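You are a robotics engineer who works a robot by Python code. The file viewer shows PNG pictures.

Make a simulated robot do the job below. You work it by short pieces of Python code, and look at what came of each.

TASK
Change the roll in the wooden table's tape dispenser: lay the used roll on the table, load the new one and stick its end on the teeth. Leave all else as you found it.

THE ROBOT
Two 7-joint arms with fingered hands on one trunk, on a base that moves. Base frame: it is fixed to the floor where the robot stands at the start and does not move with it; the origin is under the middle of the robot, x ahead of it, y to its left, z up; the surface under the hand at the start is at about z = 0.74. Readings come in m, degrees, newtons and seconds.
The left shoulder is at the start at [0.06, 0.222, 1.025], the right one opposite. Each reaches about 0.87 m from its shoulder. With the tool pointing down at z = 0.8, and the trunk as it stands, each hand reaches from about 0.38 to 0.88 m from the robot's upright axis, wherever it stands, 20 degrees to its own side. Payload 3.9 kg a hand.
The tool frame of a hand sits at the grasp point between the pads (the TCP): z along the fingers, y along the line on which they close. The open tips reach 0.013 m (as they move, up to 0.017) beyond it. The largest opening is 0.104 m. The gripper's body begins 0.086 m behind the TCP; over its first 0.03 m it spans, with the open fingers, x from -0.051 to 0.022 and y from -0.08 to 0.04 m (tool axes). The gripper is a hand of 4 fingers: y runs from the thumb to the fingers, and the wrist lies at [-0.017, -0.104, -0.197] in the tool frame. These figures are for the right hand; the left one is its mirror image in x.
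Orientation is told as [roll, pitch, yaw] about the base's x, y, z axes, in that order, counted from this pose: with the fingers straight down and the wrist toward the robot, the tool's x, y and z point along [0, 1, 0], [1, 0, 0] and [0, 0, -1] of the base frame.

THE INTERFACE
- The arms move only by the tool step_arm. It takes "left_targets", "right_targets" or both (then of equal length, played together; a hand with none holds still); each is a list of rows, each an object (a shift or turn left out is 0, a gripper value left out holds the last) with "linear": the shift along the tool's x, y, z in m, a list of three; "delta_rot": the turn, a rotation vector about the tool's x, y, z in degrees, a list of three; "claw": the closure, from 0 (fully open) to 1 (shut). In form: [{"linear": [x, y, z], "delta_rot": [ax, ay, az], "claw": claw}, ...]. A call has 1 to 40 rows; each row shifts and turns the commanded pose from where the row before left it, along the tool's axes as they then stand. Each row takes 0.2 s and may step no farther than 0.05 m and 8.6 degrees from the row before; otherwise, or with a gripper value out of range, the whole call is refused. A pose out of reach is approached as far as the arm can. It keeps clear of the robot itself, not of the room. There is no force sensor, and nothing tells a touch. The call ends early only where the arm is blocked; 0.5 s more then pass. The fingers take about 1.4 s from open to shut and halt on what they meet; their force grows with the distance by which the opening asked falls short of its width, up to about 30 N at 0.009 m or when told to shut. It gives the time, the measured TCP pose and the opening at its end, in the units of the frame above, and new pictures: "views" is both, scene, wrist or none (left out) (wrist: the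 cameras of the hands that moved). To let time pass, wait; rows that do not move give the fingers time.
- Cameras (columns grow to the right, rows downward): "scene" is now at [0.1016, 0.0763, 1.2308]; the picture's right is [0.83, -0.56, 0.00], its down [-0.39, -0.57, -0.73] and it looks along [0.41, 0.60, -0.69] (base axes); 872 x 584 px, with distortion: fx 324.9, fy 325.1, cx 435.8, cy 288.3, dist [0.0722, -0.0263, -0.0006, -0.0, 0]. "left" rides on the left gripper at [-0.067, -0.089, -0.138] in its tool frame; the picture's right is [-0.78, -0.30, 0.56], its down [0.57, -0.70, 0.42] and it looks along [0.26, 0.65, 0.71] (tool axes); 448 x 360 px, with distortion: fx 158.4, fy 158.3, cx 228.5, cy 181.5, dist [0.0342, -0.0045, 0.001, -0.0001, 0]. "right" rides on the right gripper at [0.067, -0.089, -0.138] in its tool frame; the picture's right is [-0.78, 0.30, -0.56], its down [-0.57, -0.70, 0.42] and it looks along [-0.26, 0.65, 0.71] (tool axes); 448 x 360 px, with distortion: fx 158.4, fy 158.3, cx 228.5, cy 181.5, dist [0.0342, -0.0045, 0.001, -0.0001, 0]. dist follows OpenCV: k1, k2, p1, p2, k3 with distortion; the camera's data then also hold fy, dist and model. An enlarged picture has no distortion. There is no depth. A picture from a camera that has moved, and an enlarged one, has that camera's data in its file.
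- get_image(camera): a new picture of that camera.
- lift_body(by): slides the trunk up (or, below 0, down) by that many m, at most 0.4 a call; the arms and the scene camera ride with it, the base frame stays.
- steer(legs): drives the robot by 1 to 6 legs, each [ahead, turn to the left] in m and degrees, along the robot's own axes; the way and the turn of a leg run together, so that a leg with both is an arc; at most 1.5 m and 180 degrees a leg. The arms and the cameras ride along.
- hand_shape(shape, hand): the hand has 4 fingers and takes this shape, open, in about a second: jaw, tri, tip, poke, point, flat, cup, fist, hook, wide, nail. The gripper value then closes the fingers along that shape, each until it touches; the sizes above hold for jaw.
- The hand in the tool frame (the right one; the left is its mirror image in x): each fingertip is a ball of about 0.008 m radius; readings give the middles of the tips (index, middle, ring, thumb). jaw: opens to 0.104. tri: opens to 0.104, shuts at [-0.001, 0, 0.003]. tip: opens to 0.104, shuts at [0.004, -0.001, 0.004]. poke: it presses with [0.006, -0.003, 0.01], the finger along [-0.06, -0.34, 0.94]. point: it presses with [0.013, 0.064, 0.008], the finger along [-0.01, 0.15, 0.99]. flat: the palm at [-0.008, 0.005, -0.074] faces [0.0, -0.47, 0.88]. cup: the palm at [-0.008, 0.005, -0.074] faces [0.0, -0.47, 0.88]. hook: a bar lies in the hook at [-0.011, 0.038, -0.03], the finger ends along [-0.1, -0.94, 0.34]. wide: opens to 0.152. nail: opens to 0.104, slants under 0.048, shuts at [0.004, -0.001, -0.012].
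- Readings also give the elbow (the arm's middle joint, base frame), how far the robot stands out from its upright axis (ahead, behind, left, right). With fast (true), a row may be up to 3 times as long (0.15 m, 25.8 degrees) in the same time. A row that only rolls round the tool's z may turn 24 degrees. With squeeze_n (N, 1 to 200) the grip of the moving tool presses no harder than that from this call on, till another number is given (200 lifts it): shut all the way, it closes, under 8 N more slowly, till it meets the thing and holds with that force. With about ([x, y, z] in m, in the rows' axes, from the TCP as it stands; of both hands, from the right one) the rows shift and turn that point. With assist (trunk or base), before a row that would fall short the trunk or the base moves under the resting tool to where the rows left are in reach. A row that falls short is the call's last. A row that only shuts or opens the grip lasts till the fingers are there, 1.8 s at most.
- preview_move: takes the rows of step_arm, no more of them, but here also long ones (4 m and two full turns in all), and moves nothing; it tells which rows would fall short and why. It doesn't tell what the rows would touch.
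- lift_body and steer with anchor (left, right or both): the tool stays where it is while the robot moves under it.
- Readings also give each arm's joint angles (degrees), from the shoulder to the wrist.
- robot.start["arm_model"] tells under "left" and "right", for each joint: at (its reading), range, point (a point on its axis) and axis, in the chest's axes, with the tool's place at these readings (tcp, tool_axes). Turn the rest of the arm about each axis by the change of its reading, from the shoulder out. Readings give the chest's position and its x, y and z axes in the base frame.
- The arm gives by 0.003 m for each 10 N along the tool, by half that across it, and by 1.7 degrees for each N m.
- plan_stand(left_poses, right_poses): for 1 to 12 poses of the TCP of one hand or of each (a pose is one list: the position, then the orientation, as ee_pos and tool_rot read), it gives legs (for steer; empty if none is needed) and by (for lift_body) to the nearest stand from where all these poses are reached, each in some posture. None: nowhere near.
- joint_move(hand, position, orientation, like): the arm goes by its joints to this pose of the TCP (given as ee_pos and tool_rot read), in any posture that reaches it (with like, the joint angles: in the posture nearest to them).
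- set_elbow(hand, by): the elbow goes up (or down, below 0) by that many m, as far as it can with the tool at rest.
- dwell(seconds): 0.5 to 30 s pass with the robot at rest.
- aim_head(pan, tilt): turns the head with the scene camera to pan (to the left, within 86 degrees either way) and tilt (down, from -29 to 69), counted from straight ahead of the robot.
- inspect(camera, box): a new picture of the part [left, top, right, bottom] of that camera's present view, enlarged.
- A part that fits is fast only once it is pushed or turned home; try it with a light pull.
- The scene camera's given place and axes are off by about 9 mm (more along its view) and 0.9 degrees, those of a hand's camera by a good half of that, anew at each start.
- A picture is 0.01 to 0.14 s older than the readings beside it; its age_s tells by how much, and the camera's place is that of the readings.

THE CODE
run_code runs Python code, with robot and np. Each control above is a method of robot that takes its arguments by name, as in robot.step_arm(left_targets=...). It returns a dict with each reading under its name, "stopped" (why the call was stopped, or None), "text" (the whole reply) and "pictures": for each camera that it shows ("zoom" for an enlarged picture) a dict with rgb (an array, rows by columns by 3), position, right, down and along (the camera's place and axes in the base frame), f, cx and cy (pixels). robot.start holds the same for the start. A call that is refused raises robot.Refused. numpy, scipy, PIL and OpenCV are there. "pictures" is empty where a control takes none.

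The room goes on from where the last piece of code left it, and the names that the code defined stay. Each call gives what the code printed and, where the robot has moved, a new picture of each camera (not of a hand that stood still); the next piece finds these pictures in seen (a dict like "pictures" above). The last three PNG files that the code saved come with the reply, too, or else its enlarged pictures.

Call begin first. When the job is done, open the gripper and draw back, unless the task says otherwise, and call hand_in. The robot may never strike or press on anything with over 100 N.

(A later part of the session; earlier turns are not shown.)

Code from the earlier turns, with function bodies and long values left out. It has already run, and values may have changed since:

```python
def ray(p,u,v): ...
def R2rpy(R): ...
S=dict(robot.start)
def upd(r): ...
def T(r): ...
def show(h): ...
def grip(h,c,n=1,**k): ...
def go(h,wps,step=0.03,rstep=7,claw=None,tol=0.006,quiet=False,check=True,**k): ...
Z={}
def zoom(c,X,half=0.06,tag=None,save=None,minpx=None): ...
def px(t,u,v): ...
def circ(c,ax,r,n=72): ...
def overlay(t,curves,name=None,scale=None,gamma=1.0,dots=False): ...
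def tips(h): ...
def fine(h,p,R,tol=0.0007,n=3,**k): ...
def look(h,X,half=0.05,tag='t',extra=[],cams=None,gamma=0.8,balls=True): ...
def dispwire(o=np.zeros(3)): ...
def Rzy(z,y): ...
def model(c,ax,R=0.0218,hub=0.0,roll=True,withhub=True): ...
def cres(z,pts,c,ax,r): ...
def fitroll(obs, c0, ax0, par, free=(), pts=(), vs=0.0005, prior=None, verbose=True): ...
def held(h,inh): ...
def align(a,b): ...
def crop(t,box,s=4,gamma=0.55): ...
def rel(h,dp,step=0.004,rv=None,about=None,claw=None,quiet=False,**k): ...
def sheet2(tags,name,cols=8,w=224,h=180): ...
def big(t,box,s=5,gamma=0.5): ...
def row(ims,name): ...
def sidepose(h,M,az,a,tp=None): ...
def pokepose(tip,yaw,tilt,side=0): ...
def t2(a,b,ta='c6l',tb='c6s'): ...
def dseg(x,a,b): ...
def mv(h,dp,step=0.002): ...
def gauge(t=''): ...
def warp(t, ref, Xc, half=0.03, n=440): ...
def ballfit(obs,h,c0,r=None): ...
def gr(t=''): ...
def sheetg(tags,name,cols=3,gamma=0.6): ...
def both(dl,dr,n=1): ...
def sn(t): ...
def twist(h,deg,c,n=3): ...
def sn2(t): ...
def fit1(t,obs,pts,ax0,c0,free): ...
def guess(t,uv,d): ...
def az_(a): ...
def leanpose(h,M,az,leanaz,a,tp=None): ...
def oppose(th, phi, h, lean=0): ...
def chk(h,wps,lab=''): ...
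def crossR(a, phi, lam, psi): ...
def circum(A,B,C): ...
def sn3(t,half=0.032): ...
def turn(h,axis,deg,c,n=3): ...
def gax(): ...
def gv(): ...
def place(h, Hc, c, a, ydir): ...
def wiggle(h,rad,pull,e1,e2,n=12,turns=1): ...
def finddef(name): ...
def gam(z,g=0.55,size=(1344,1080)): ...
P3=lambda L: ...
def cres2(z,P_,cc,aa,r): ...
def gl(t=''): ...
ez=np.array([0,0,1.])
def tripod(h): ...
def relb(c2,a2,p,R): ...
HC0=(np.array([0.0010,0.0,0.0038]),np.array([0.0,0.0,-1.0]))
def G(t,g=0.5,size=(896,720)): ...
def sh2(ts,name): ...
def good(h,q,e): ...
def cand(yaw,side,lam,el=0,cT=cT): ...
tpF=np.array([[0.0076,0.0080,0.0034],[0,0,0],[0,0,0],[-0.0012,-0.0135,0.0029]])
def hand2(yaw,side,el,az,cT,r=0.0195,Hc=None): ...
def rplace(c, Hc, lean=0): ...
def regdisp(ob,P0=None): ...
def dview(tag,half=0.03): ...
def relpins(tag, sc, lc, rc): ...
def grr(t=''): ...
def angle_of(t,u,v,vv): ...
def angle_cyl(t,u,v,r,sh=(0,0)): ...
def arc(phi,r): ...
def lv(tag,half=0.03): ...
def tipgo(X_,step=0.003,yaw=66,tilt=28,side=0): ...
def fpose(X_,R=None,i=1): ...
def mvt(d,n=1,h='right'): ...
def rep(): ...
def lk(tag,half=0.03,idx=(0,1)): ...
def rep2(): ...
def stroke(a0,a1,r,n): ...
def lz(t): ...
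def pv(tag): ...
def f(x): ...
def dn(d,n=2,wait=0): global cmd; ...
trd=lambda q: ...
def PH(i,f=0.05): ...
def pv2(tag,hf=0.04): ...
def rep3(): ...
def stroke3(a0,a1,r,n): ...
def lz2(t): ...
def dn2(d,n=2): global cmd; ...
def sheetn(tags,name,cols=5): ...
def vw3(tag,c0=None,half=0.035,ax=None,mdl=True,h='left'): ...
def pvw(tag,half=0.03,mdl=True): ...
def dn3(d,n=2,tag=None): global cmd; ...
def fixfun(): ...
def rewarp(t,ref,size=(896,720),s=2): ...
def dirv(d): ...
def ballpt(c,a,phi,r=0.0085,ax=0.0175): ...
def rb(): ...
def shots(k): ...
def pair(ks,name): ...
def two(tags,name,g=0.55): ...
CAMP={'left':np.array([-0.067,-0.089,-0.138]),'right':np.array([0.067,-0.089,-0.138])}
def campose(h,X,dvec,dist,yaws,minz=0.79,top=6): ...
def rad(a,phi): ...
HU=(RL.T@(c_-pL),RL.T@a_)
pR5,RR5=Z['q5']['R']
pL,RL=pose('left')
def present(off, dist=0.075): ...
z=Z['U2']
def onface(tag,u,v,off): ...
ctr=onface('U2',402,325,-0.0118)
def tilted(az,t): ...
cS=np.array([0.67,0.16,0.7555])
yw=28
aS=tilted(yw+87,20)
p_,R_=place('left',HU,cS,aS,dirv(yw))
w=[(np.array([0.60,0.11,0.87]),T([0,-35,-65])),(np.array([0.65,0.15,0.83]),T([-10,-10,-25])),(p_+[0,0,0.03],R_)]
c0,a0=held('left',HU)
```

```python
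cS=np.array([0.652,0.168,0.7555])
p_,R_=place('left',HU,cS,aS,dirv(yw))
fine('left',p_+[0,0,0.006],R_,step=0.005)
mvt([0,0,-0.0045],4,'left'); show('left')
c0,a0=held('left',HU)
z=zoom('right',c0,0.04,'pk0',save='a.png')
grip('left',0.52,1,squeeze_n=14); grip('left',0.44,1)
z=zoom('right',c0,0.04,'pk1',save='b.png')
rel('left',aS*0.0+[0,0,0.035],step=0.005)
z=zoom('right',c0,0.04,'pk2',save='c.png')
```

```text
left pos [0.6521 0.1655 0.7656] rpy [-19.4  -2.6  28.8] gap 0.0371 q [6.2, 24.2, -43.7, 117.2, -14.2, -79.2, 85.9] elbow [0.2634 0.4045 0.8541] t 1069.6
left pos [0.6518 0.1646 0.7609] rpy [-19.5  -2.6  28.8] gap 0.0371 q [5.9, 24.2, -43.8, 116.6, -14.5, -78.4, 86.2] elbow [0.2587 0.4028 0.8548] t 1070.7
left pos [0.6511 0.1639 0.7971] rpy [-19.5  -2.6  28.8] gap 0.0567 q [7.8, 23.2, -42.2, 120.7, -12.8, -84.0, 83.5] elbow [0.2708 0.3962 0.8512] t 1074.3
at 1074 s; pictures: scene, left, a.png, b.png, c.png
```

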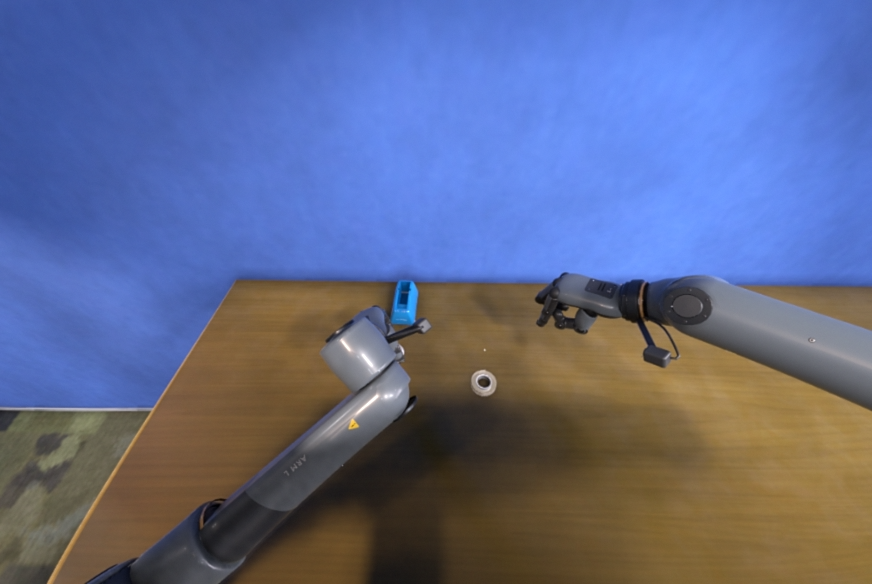

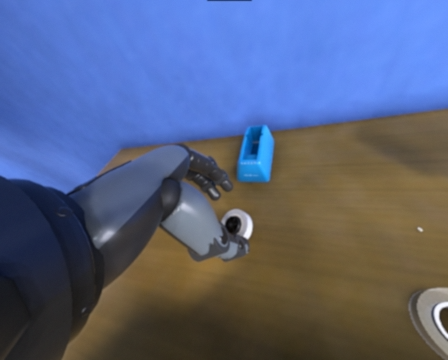

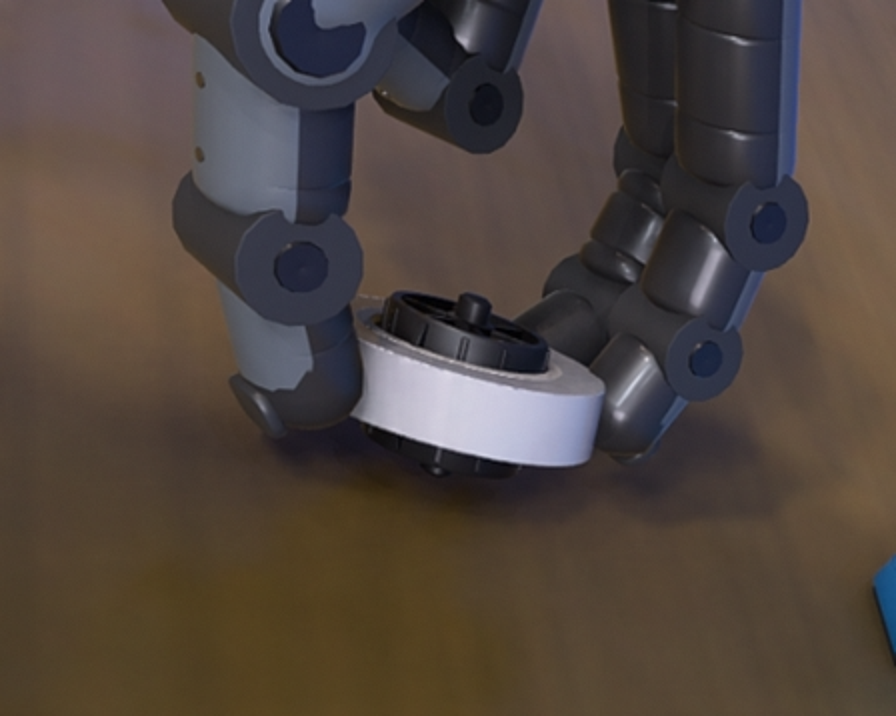

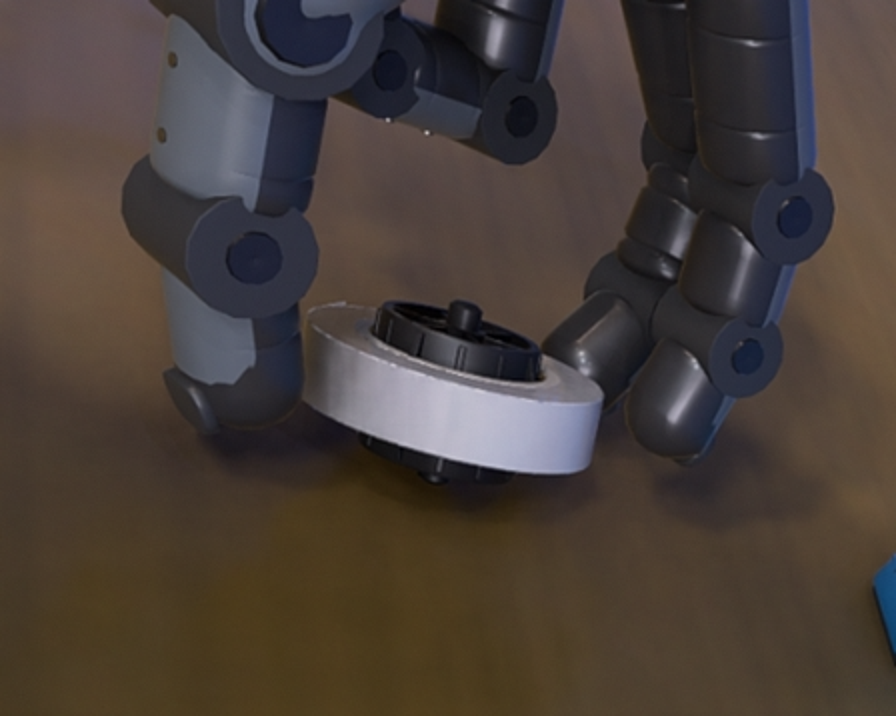

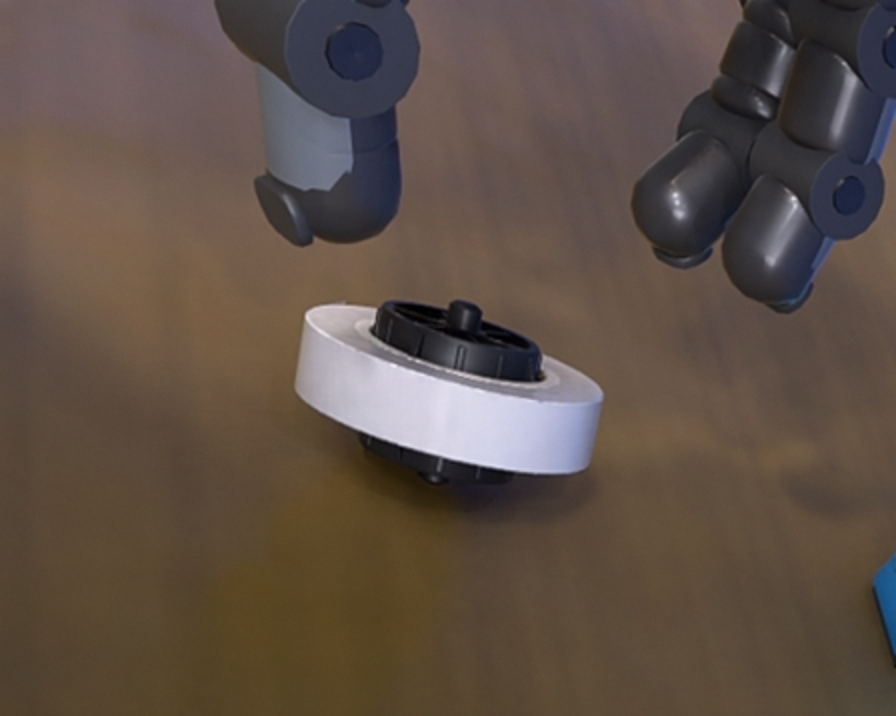

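```python
cB=np.array([0.651,0.167,0.755]); aB=tilted(118,22)
grip('left',0.38,1)
p3,R3=place('left',HC0,cB,tilted(118,14),dirv(-40)); p2,R2=place('left',HC0,cB,tilted(118,16),dirv(-110))
w=[(p3+[0,0,0.045],R3),(p2+[0,0,0.045],R2)]
chk('left',w+[(p2,R2)])
go('left',w,step=0.02,rstep=6)
fine('left',p2+tilted(118,10)*0.028,R2,step=0.008)
look('left',cB,0.04,'pk',extra=model(cB,aB,0.0222,withhub=False),cams=['left','right','scene'])
```

```text
left [ 38.  51. -47.  99. 105. -63. -81.] err 0.0001 elb [0.39 0.5  0.99] maxflex 126.0 min|q6| 35.0
left pos [0.6506 0.1686 0.8029] rpy [  11.9  -10.3 -111.9] gap 0.0637 q [43.6, 57.4, -49.5, 103.8, 110.9, -61.6, -77.5] elbow [0.395  0.5115 1.0281] t 1080.3
left pos [0.6477 0.171  0.7857] rpy [  12.5  -10.7 -112.4] gap 0.0637 q [41.9, 56.5, -49.6, 102.4, 110.6, -61.2, -80.1] elbow [0.3927 0.5119 1.0205] t 1082.8
at 1083 s; pictures: scene, left, a.png, b.png, c.png
```

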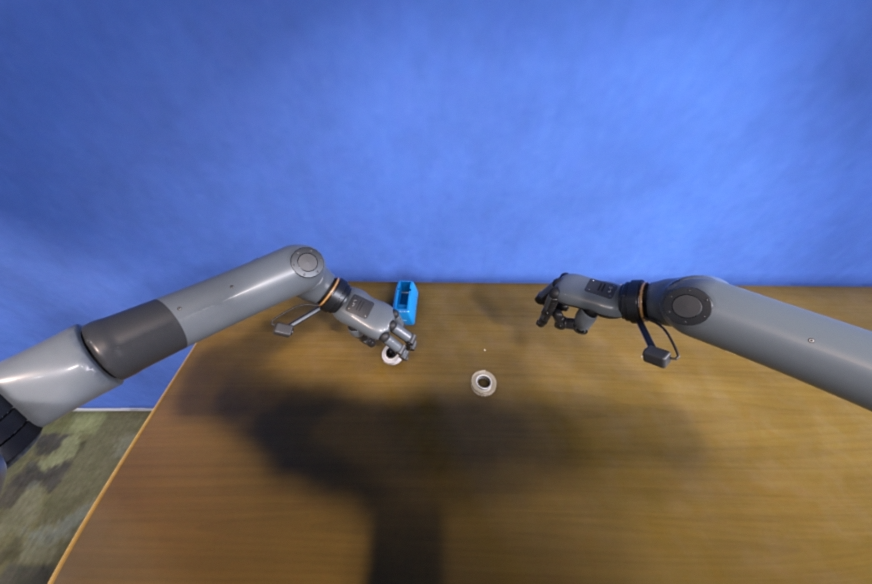

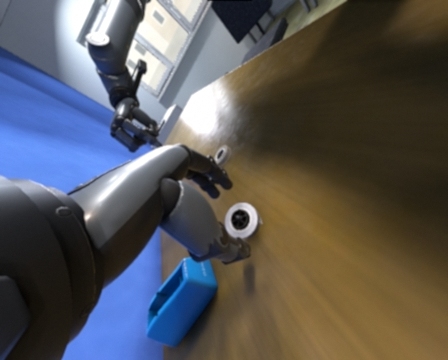

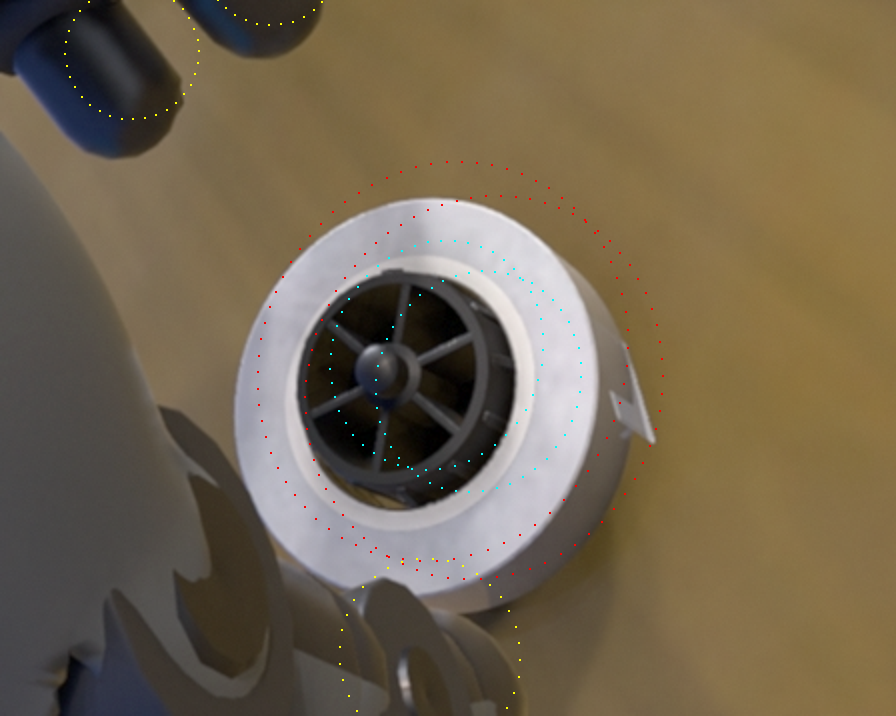

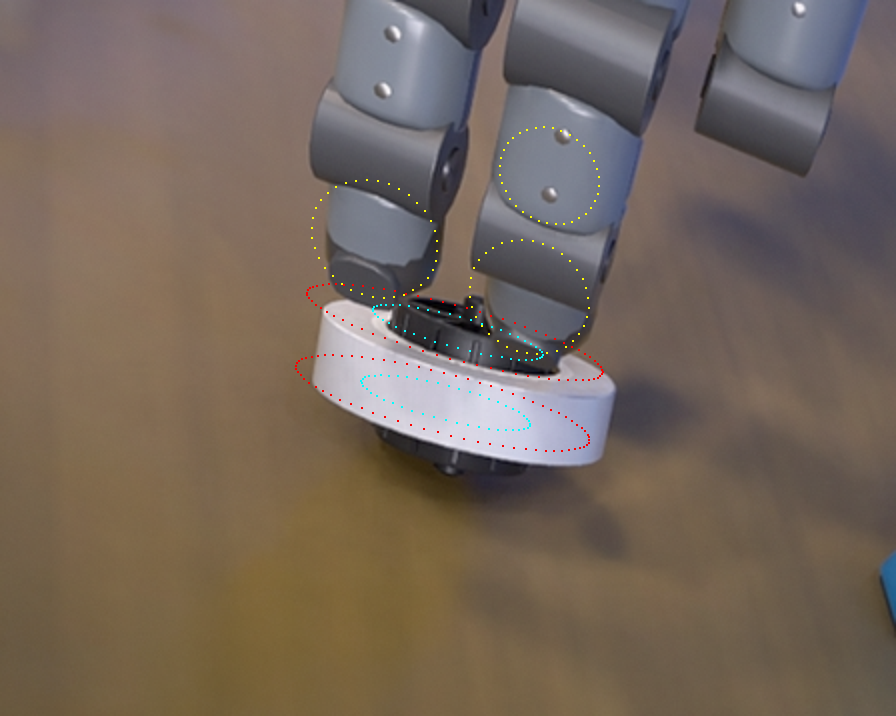

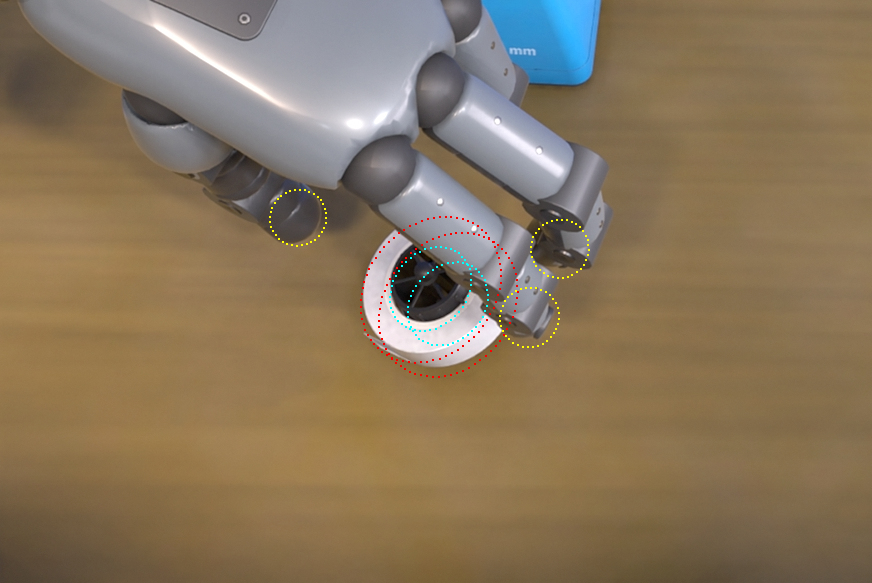

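```python
cB=cB+np.array([0.002,0,0])
p2,R2=place('left',HC0,cB+[0,0,0.0005],tilted(118,15),dirv(-110))
print((p2+np.array(S['left_fingertips'])@R2.T)[:,2])
fine('left',p2,R2,step=0.005)
grip('left',0.47,1)
look('left',cB,0.045,'pk',extra=model(cB,aB,0.0222,withhub=False),cams=['left','right','scene'])
```

```text
[0.7596 0.764  0.816  0.7495]
left pos [0.6515 0.1692 0.7598] rpy [  11.2   -9.3 -111.9] gap 0.063 q [43.1, 54.1, -53.1, 99.3, 108.7, -60.2, -80.3] elbow [0.4008 0.5014 1.0142] t 1085.8
at 1087 s; pictures: scene, left, a.png, b.png, c.png
```

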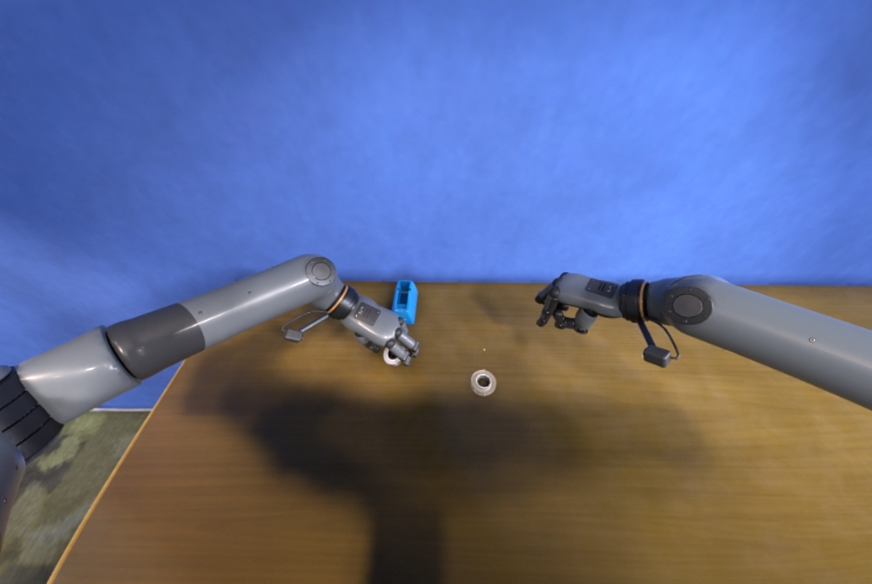

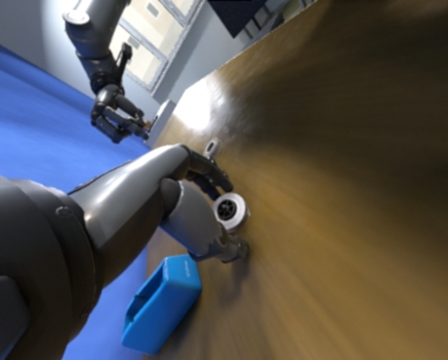

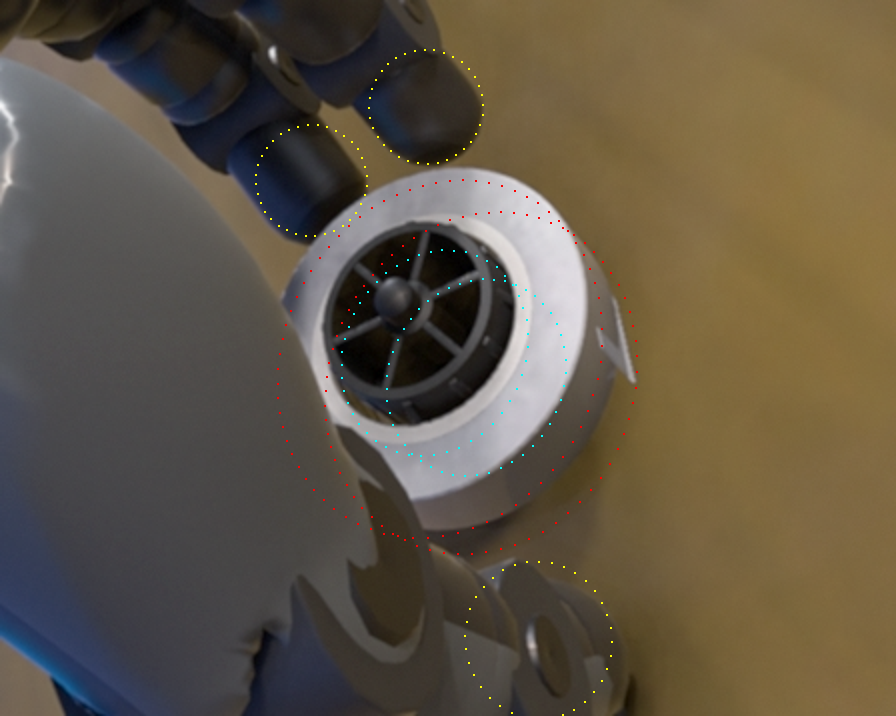

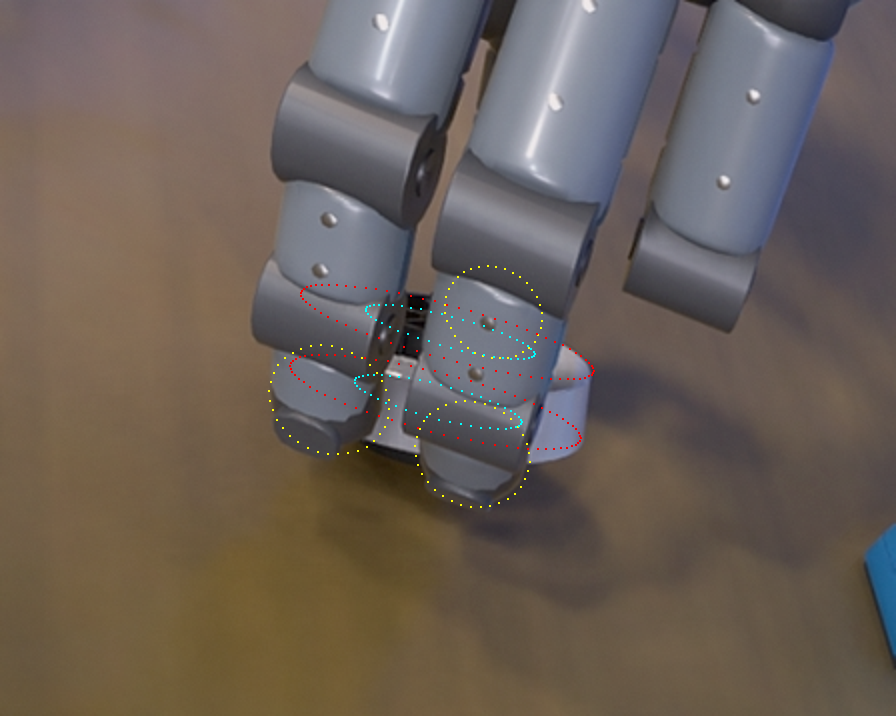

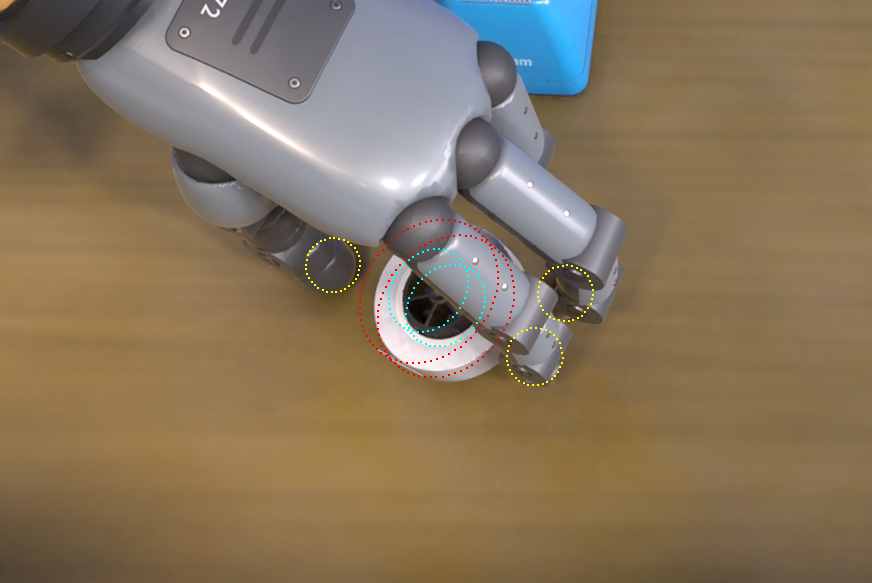

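```python
z=zoom('left',cB,0.04,'pk_l',save='a.png'); z=zoom('scene',cB,0.04,'pk_s',save='b.png')
print(S['left_fingertips']); show('left')
```

```text
[[-0.0095, 0.0346, 0.0044], [0.0112, 0.0357, 0.0042], [0.0302, -0.0073, -0.0542], [0.0008, -0.0385, 0.0033]]
left pos [0.6516 0.1658 0.76  ] rpy [  11.2   -9.5 -112.1] gap 0.0584 q [43.1, 53.9, -53.1, 99.2, 108.9, -60.2, -80.5] elbow [0.3988 0.4994 1.0116] t 1087.3
at 1087 s; pictures: a.png, b.png
```

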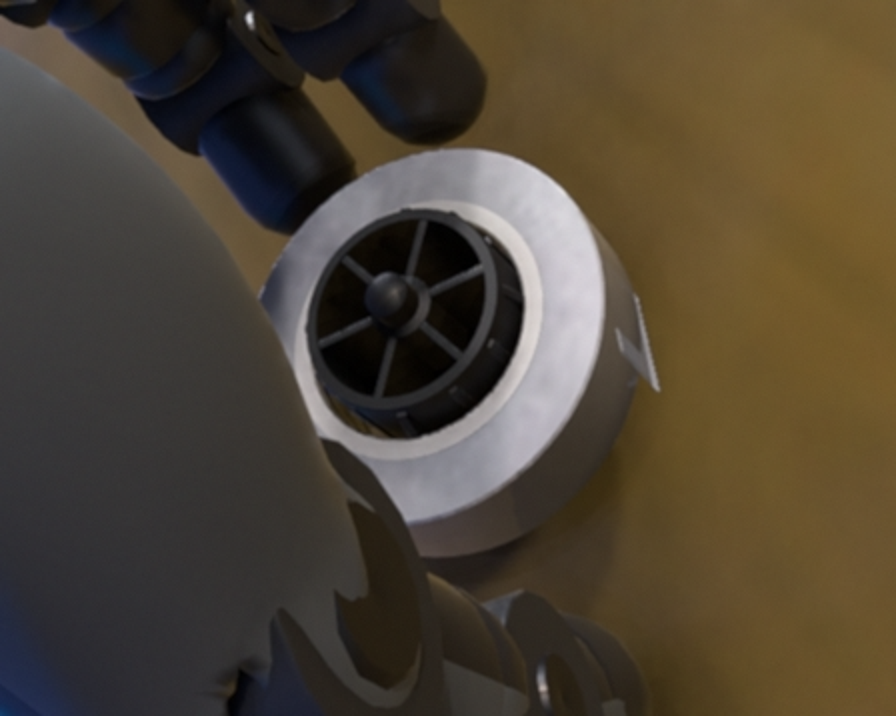

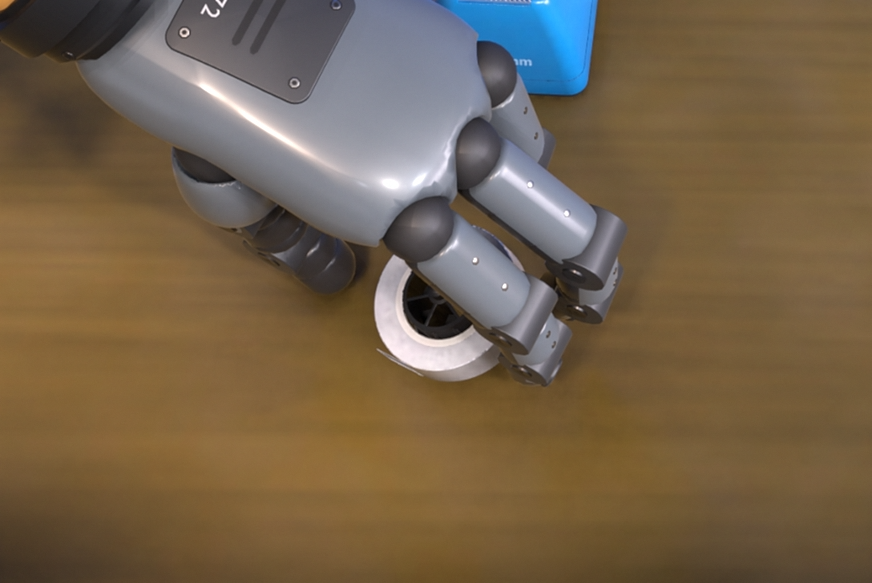

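```python
obs=[('pk_l','0.006','R',[(460,149),(540,172),(595,240),(604,320),(575,410),(500,490),(420,522),(380,168),(290,240),(263,290)]),
     ('pk_l','-0.006','R',[(636,380),(600,460),(530,530),(450,555)]),
     ('pk_s','0.006','R',[(392,255),(375,295),(385,345),(430,371),(480,360),(505,248),(520,268)]),
     ('pk_s','-0.006','R',[(440,380),(475,376),(497,362)])]
c_,a_,p_=fitroll(obs,cB,tilted(160,22),{'R':0.0222},vs=0.001)
print('tilt',np.degrees(np.arccos(a_[2])),'az',np.degrees(np.arctan2(a_[1],a_[0])))
mvt([0,0,0.004],2,'left')
print([(round(float((t-c_)@a_),4)) for t in tips('left')], S['left_fingertips'])
look('left',c_,0.04,'pk',extra=model(c_,a_,0.0222,withhub=False),cams=['left','scene'])
```

```text
c [0.6528 0.1617 0.7539] ax [-0.2737  0.2774  0.921 ] {} rms 1.01 sd [0.83 0.81 0.98 0.44 0.53] {'pk_l': array([ 0.4, -0.6, -0.2]), 'pk_s': array([-0.4,  0.6,  0.2])}
tilt 22.932865655463615 az 134.61235235816264
[0.0055, 0.0017, 0.0564, 0.0048] [[-0.0095, 0.0346, 0.0044], [0.0115, 0.0347, 0.0046], [0.0302, -0.0073, -0.0542], [-0.0011, -0.0401, 0.0036]]
at 1088 s; pictures: scene, left, a.png, b.png
```

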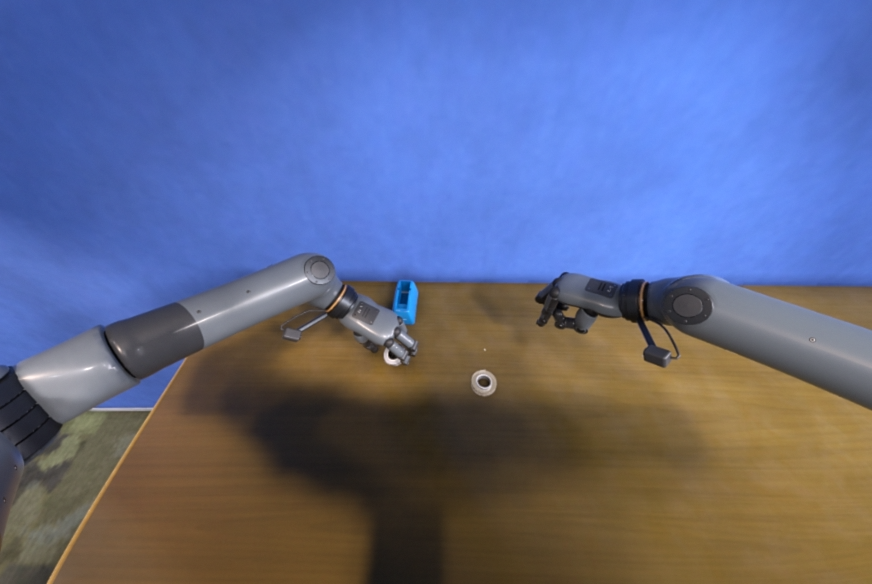

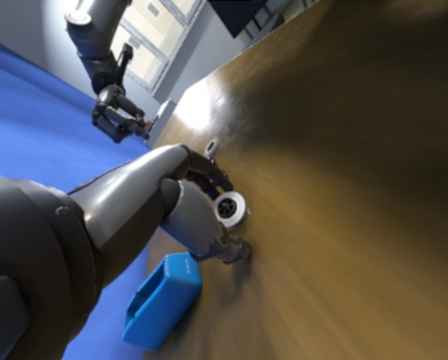

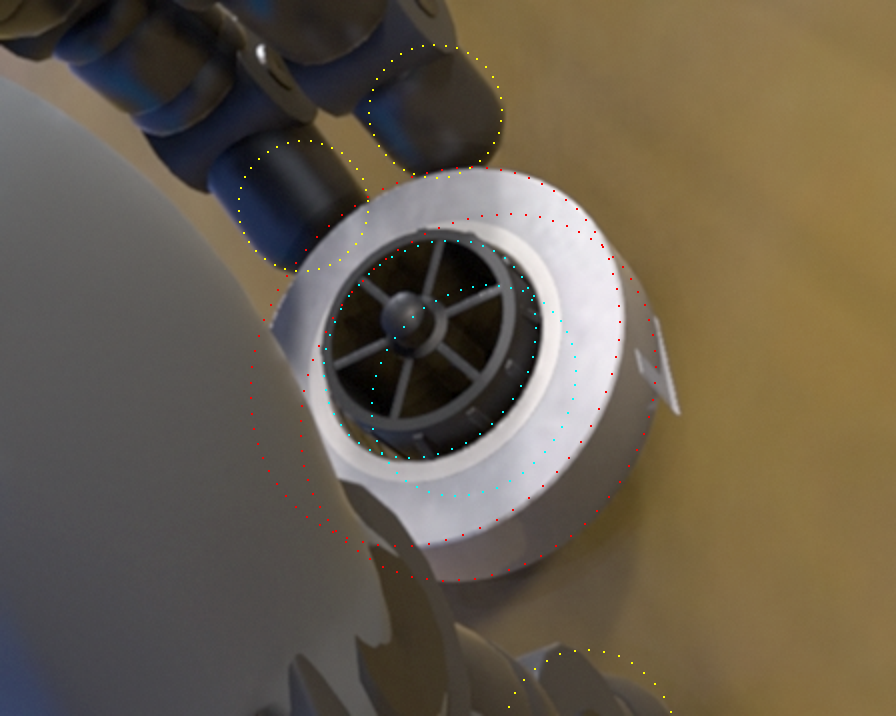

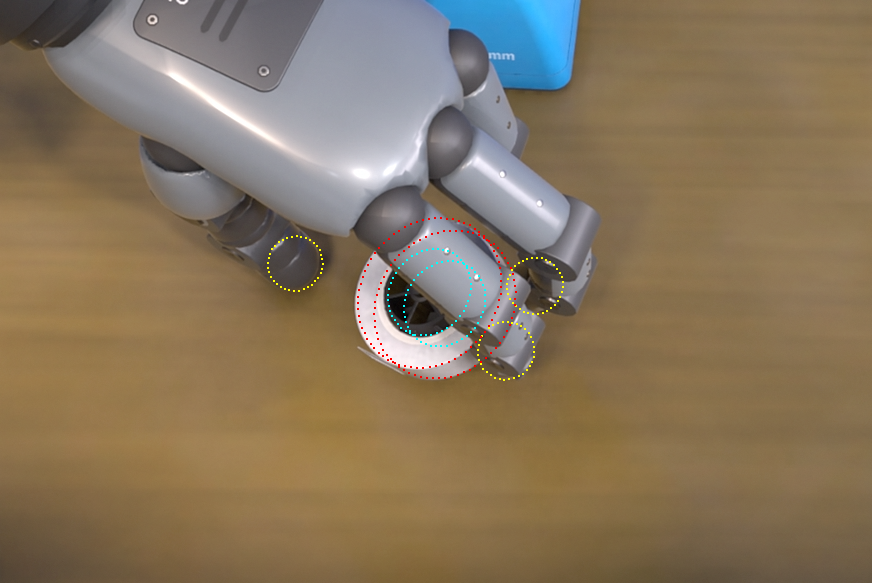

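```python
cB,aB=np.array([c_[0],c_[1],0.7548]),a_
p2,R2=place('left',HC0,cB+[0,0,0.001],tilted(142,20),dirv(-110))
fine('left',p2,R2,step=0.003)
grip('left',0.5,1)
print([(round(float((t-cB)@aB),4),round(float(t[2]),4)) for t in tips('left')], S['left_fingertips'])
look('left',cB,0.04,'pk',extra=model(cB,aB,0.0222,withhub=False),cams=['left'])
grip('left',1.0,1,squeeze_n=14); print(S['left_fingertips'])
rel('left',[0,0,0.006],step=0.002)
c0,a0=held('left',HC0)
z=zoom('left',c0,0.04,'pk_l'); overlay(z,model(c0,a0,0.0222,withhub=False),'b.png')
z=zoom('right',c0,0.04,'pk_r'); overlay(z,model(c0,a0,0.0222,withhub=False),'c.png')
```

```text
left pos [0.651  0.163  0.7575] rpy [  19.2   -5.6 -111.9] gap 0.0559 q [40.0, 57.4, -53.9, 107.5, 100.3, -51.5, -78.8] elbow [0.386  0.5142 1.0108] t 1090.1
[(-0.0022, 0.7536), (-0.0016, 0.7615), (0.0586, 0.8194), (0.0026, 0.752)] [[-0.0101, 0.0319, 0.0039], [0.0107, 0.0313, 0.0027], [0.0311, -0.0075, -0.0558], [0.0006, -0.0309, 0.0028]]
[[-0.0094, 0.0272, 0.0046], [0.0102, 0.0273, 0.0037], [0.0294, -0.0069, -0.0556], [0.0, -0.0275, 0.0037]]
left pos [0.6525 0.1624 0.7641] rpy [  19.2   -5.6 -111.9] gap 0.0374 q [40.3, 57.6, -53.5, 107.8, 100.5, -51.9, -78.4] elbow [0.3873 0.5154 1.0158] t 1093.0
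at 1093 s; pictures: scene, left, a.png, b.png, c.png
```

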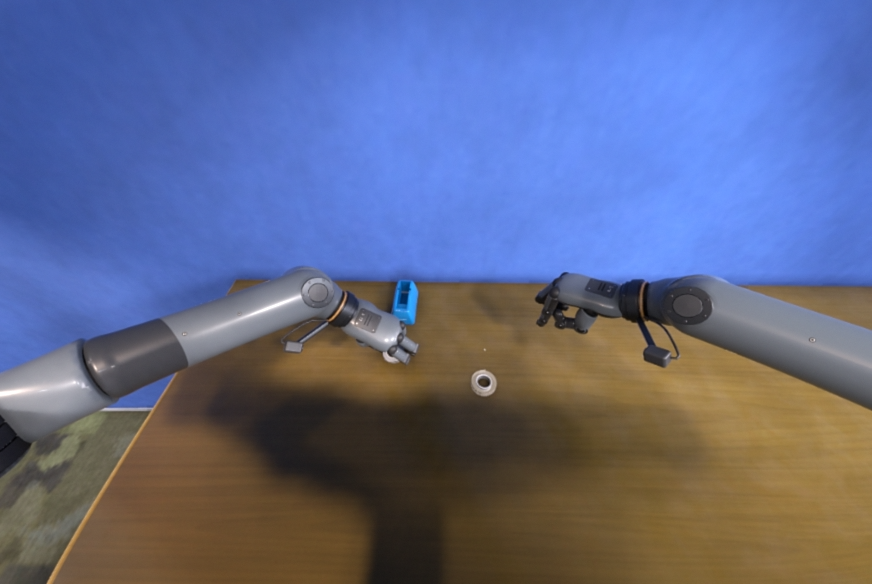

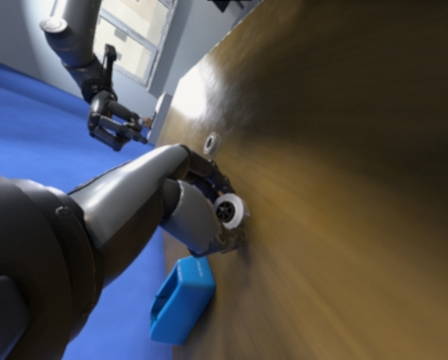

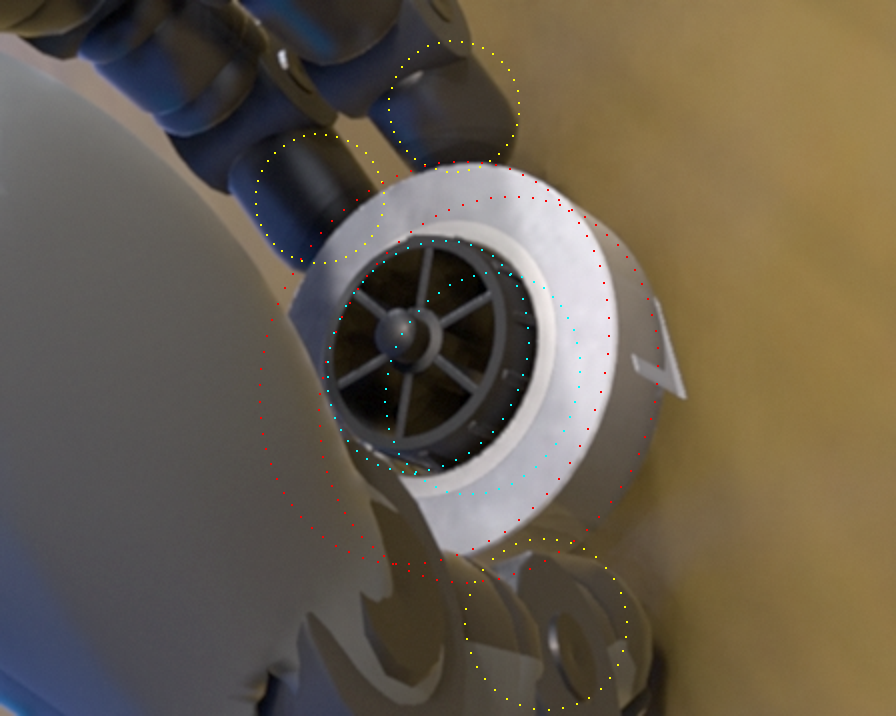

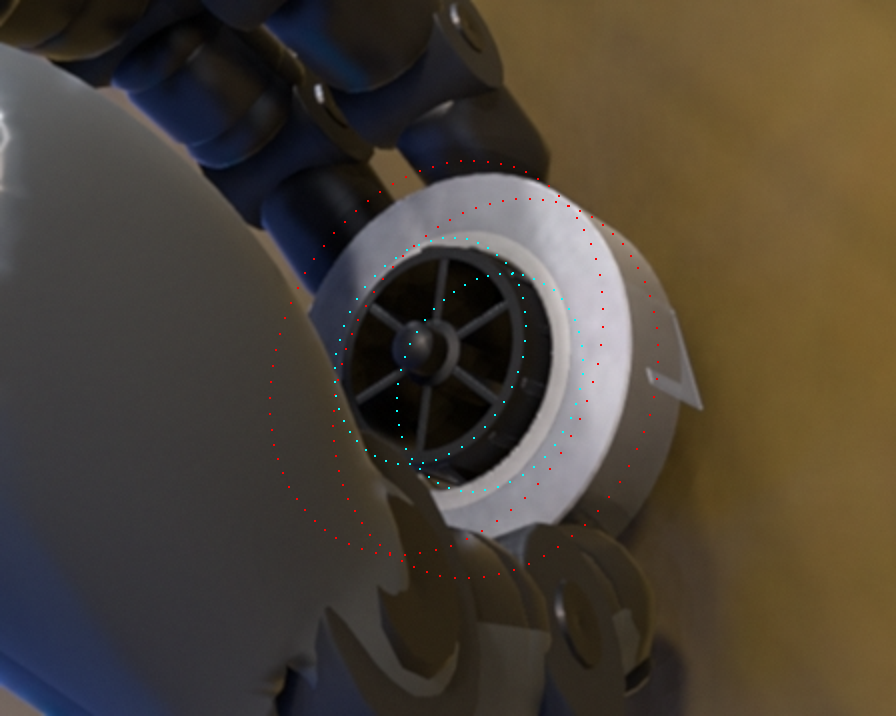

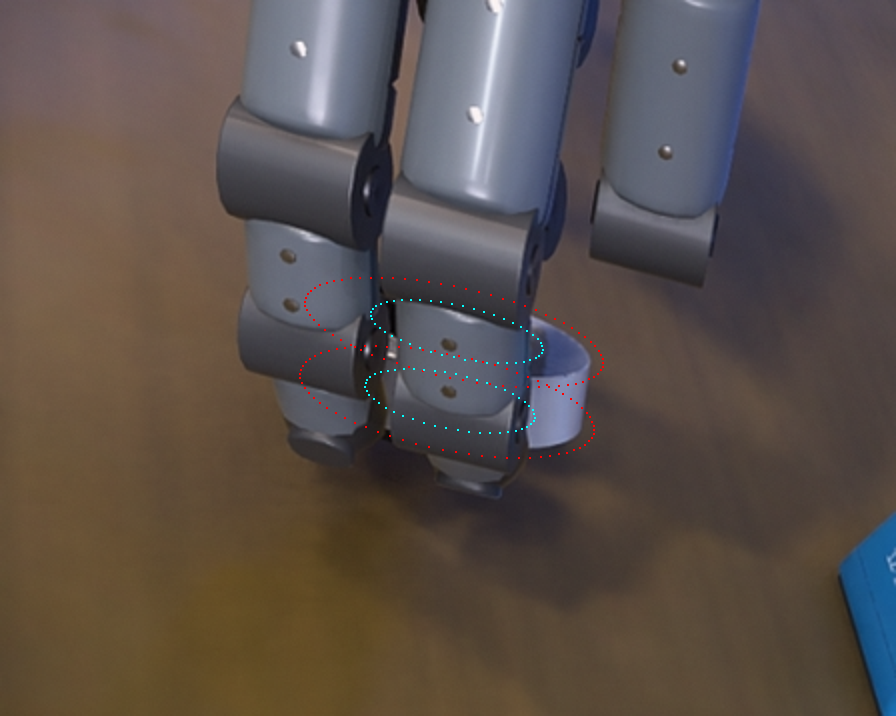

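```python
cT=np.array([0.66,0.06,0.85])
a,e,pL,RL,pR,RR=hand2(15,55,-20,130,cT,0.0195,HC0)
print(R2rpy(RL),R2rpy(RR),pR,e,tpF)
wL=[(np.array([0.65,0.16,0.81]),T([10,-6,-100])),(np.array([0.65,0.14,0.84]),T([-15,0,-40])),(pL,RL)]
chk('left',wL)
chk('right',[(pR+e*0.06,RR),(pR,RR)])
go('left',wL,step=0.015,rstep=6)
fine('left',pL,RL)
upd(robot.hand_shape(shape='tip',hand='right')); S['right_shape']='tip'
grip('right',0.72,1); print(S['right_fingertips'])
```

```text
[-55.  20.  15.] [ -0.3388 -37.0853  64.8237] [0.6579 0.0487 0.87  ] [-0.2624 -0.5252  0.8095] [[ 0.0076  0.008   0.0034]
 [ 0.      0.      0.    ]
 [ 0.      0.      0.    ]
 [-0.0012 -0.0135  0.0029]]
 left [ 16.  35. -41. 123.  25. -58. 103.] err 0.0 elb [0.31 0.45 0.89] maxflex 123.0 min|q6| 46.0
 right [ 28.  66. -47. 125.  89. -15. -26.] err 0.0 elb [ 0.34 -0.38  1.02] maxflex 131.0 min|q6| 15.0
left pos [0.6599 0.0632 0.8522] rpy [-55.2  20.4  14.5] gap 0.0366 q [19.9, 41.1, -45.4, 123.8, 26.6, -54.1, 108.8] elbow [0.3235 0.4717 0.9136] t 1099.0
left pos [0.6582 0.063  0.8518] rpy [-54.8  19.8  15.1] gap 0.0366 q [19.9, 40.6, -45.6, 123.9, 25.1, -54.7, 109.3] elbow [0.326  0.4706 0.9123] t 1100.9
[[0.008, 0.0129, 0.0027], [-0.0118, -0.0039, -0.0467], [-0.0296, -0.0069, -0.0552], [0.0013, -0.0162, 0.0009]]
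at 1104 s; pictures: scene, right, left
```

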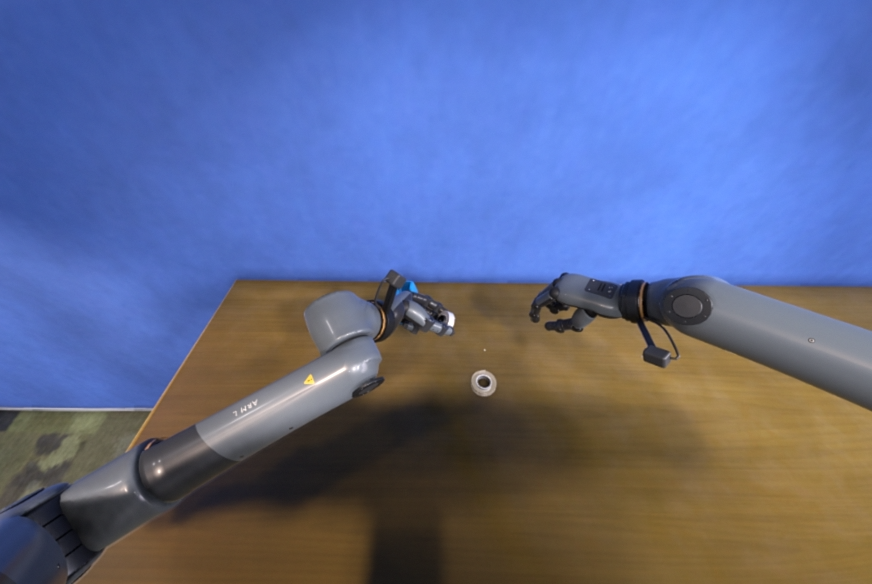

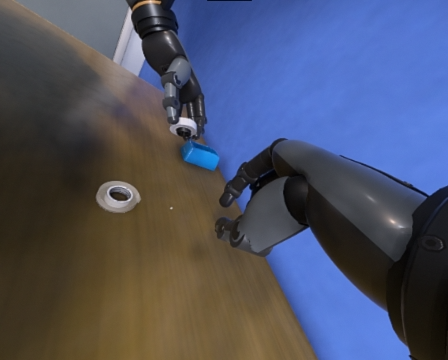

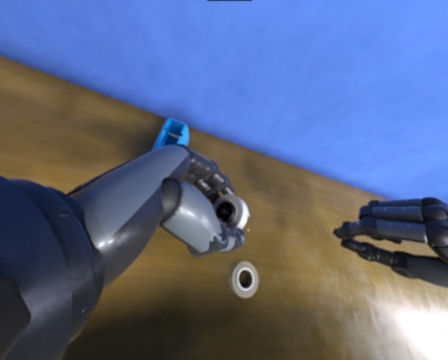

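```python
for az in (115,130):
    a,e,pL,RL,pR,RR=hand2(15,55,-20,az,cT,0.0195,HC0)
    L=[pL+RL@np.array(v) for v in (CAMP['left'],[0,-0.045,-0.025],[0,-0.06,-0.06],[0.017,-0.104,-0.197])]
    Rr=[pR+RR@np.array(v) for v in (CAMP['right'],[0.008,0.03,-0.02],[0.008,0.045,-0.045],[0,-0.035,-0.03],[0,-0.05,-0.07])]
    print(az); print(np.round([[np.linalg.norm(x-y) for y in Rr] for x in L],3))
grip('right',0.75,1)
go('right',[(pR+e*0.06+[0,-0.06,0],RR),(pR+e*0.035+[0,-0.01,0],RR)],step=0.015)
fine('right',pR+e*0.03,RR,step=0.006)
c0,a0=held('left',HC0)
vw3('hw',c0,ax=a0,h='right')
```

```text
115
[[0.213 0.137 0.121 0.185 0.192]
 [0.172 0.054 0.074 0.075 0.107]
 [0.185 0.072 0.082 0.109 0.134]
 [0.29  0.202 0.197 0.251 0.269]]
130
[[0.217 0.132 0.112 0.183 0.189]
 [0.167 0.044 0.063 0.069 0.099]
 [0.178 0.062 0.068 0.103 0.126]
 [0.28  0.196 0.188 0.246 0.261]]
right pos [0.6478 0.0218 0.9   ] rpy [ -0.1 -37.4  64.7] gap 0.0252 q [27.6, 74.0, -41.5, 128.5, 105.1, -15.1, -35.5] elbow [ 0.3219 -0.407   1.0548] t 1107.2
right pos [0.6503 0.0335 0.8935] rpy [ -0.7 -37.6  65.1] gap 0.0252 q [30.5, 72.7, -46.4, 128.1, 98.9, -12.4, -30.9] elbow [ 0.3303 -0.4014  1.0521] t 1109.1
at 1109 s; pictures: scene, right, a.png, b.png, c.png
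```

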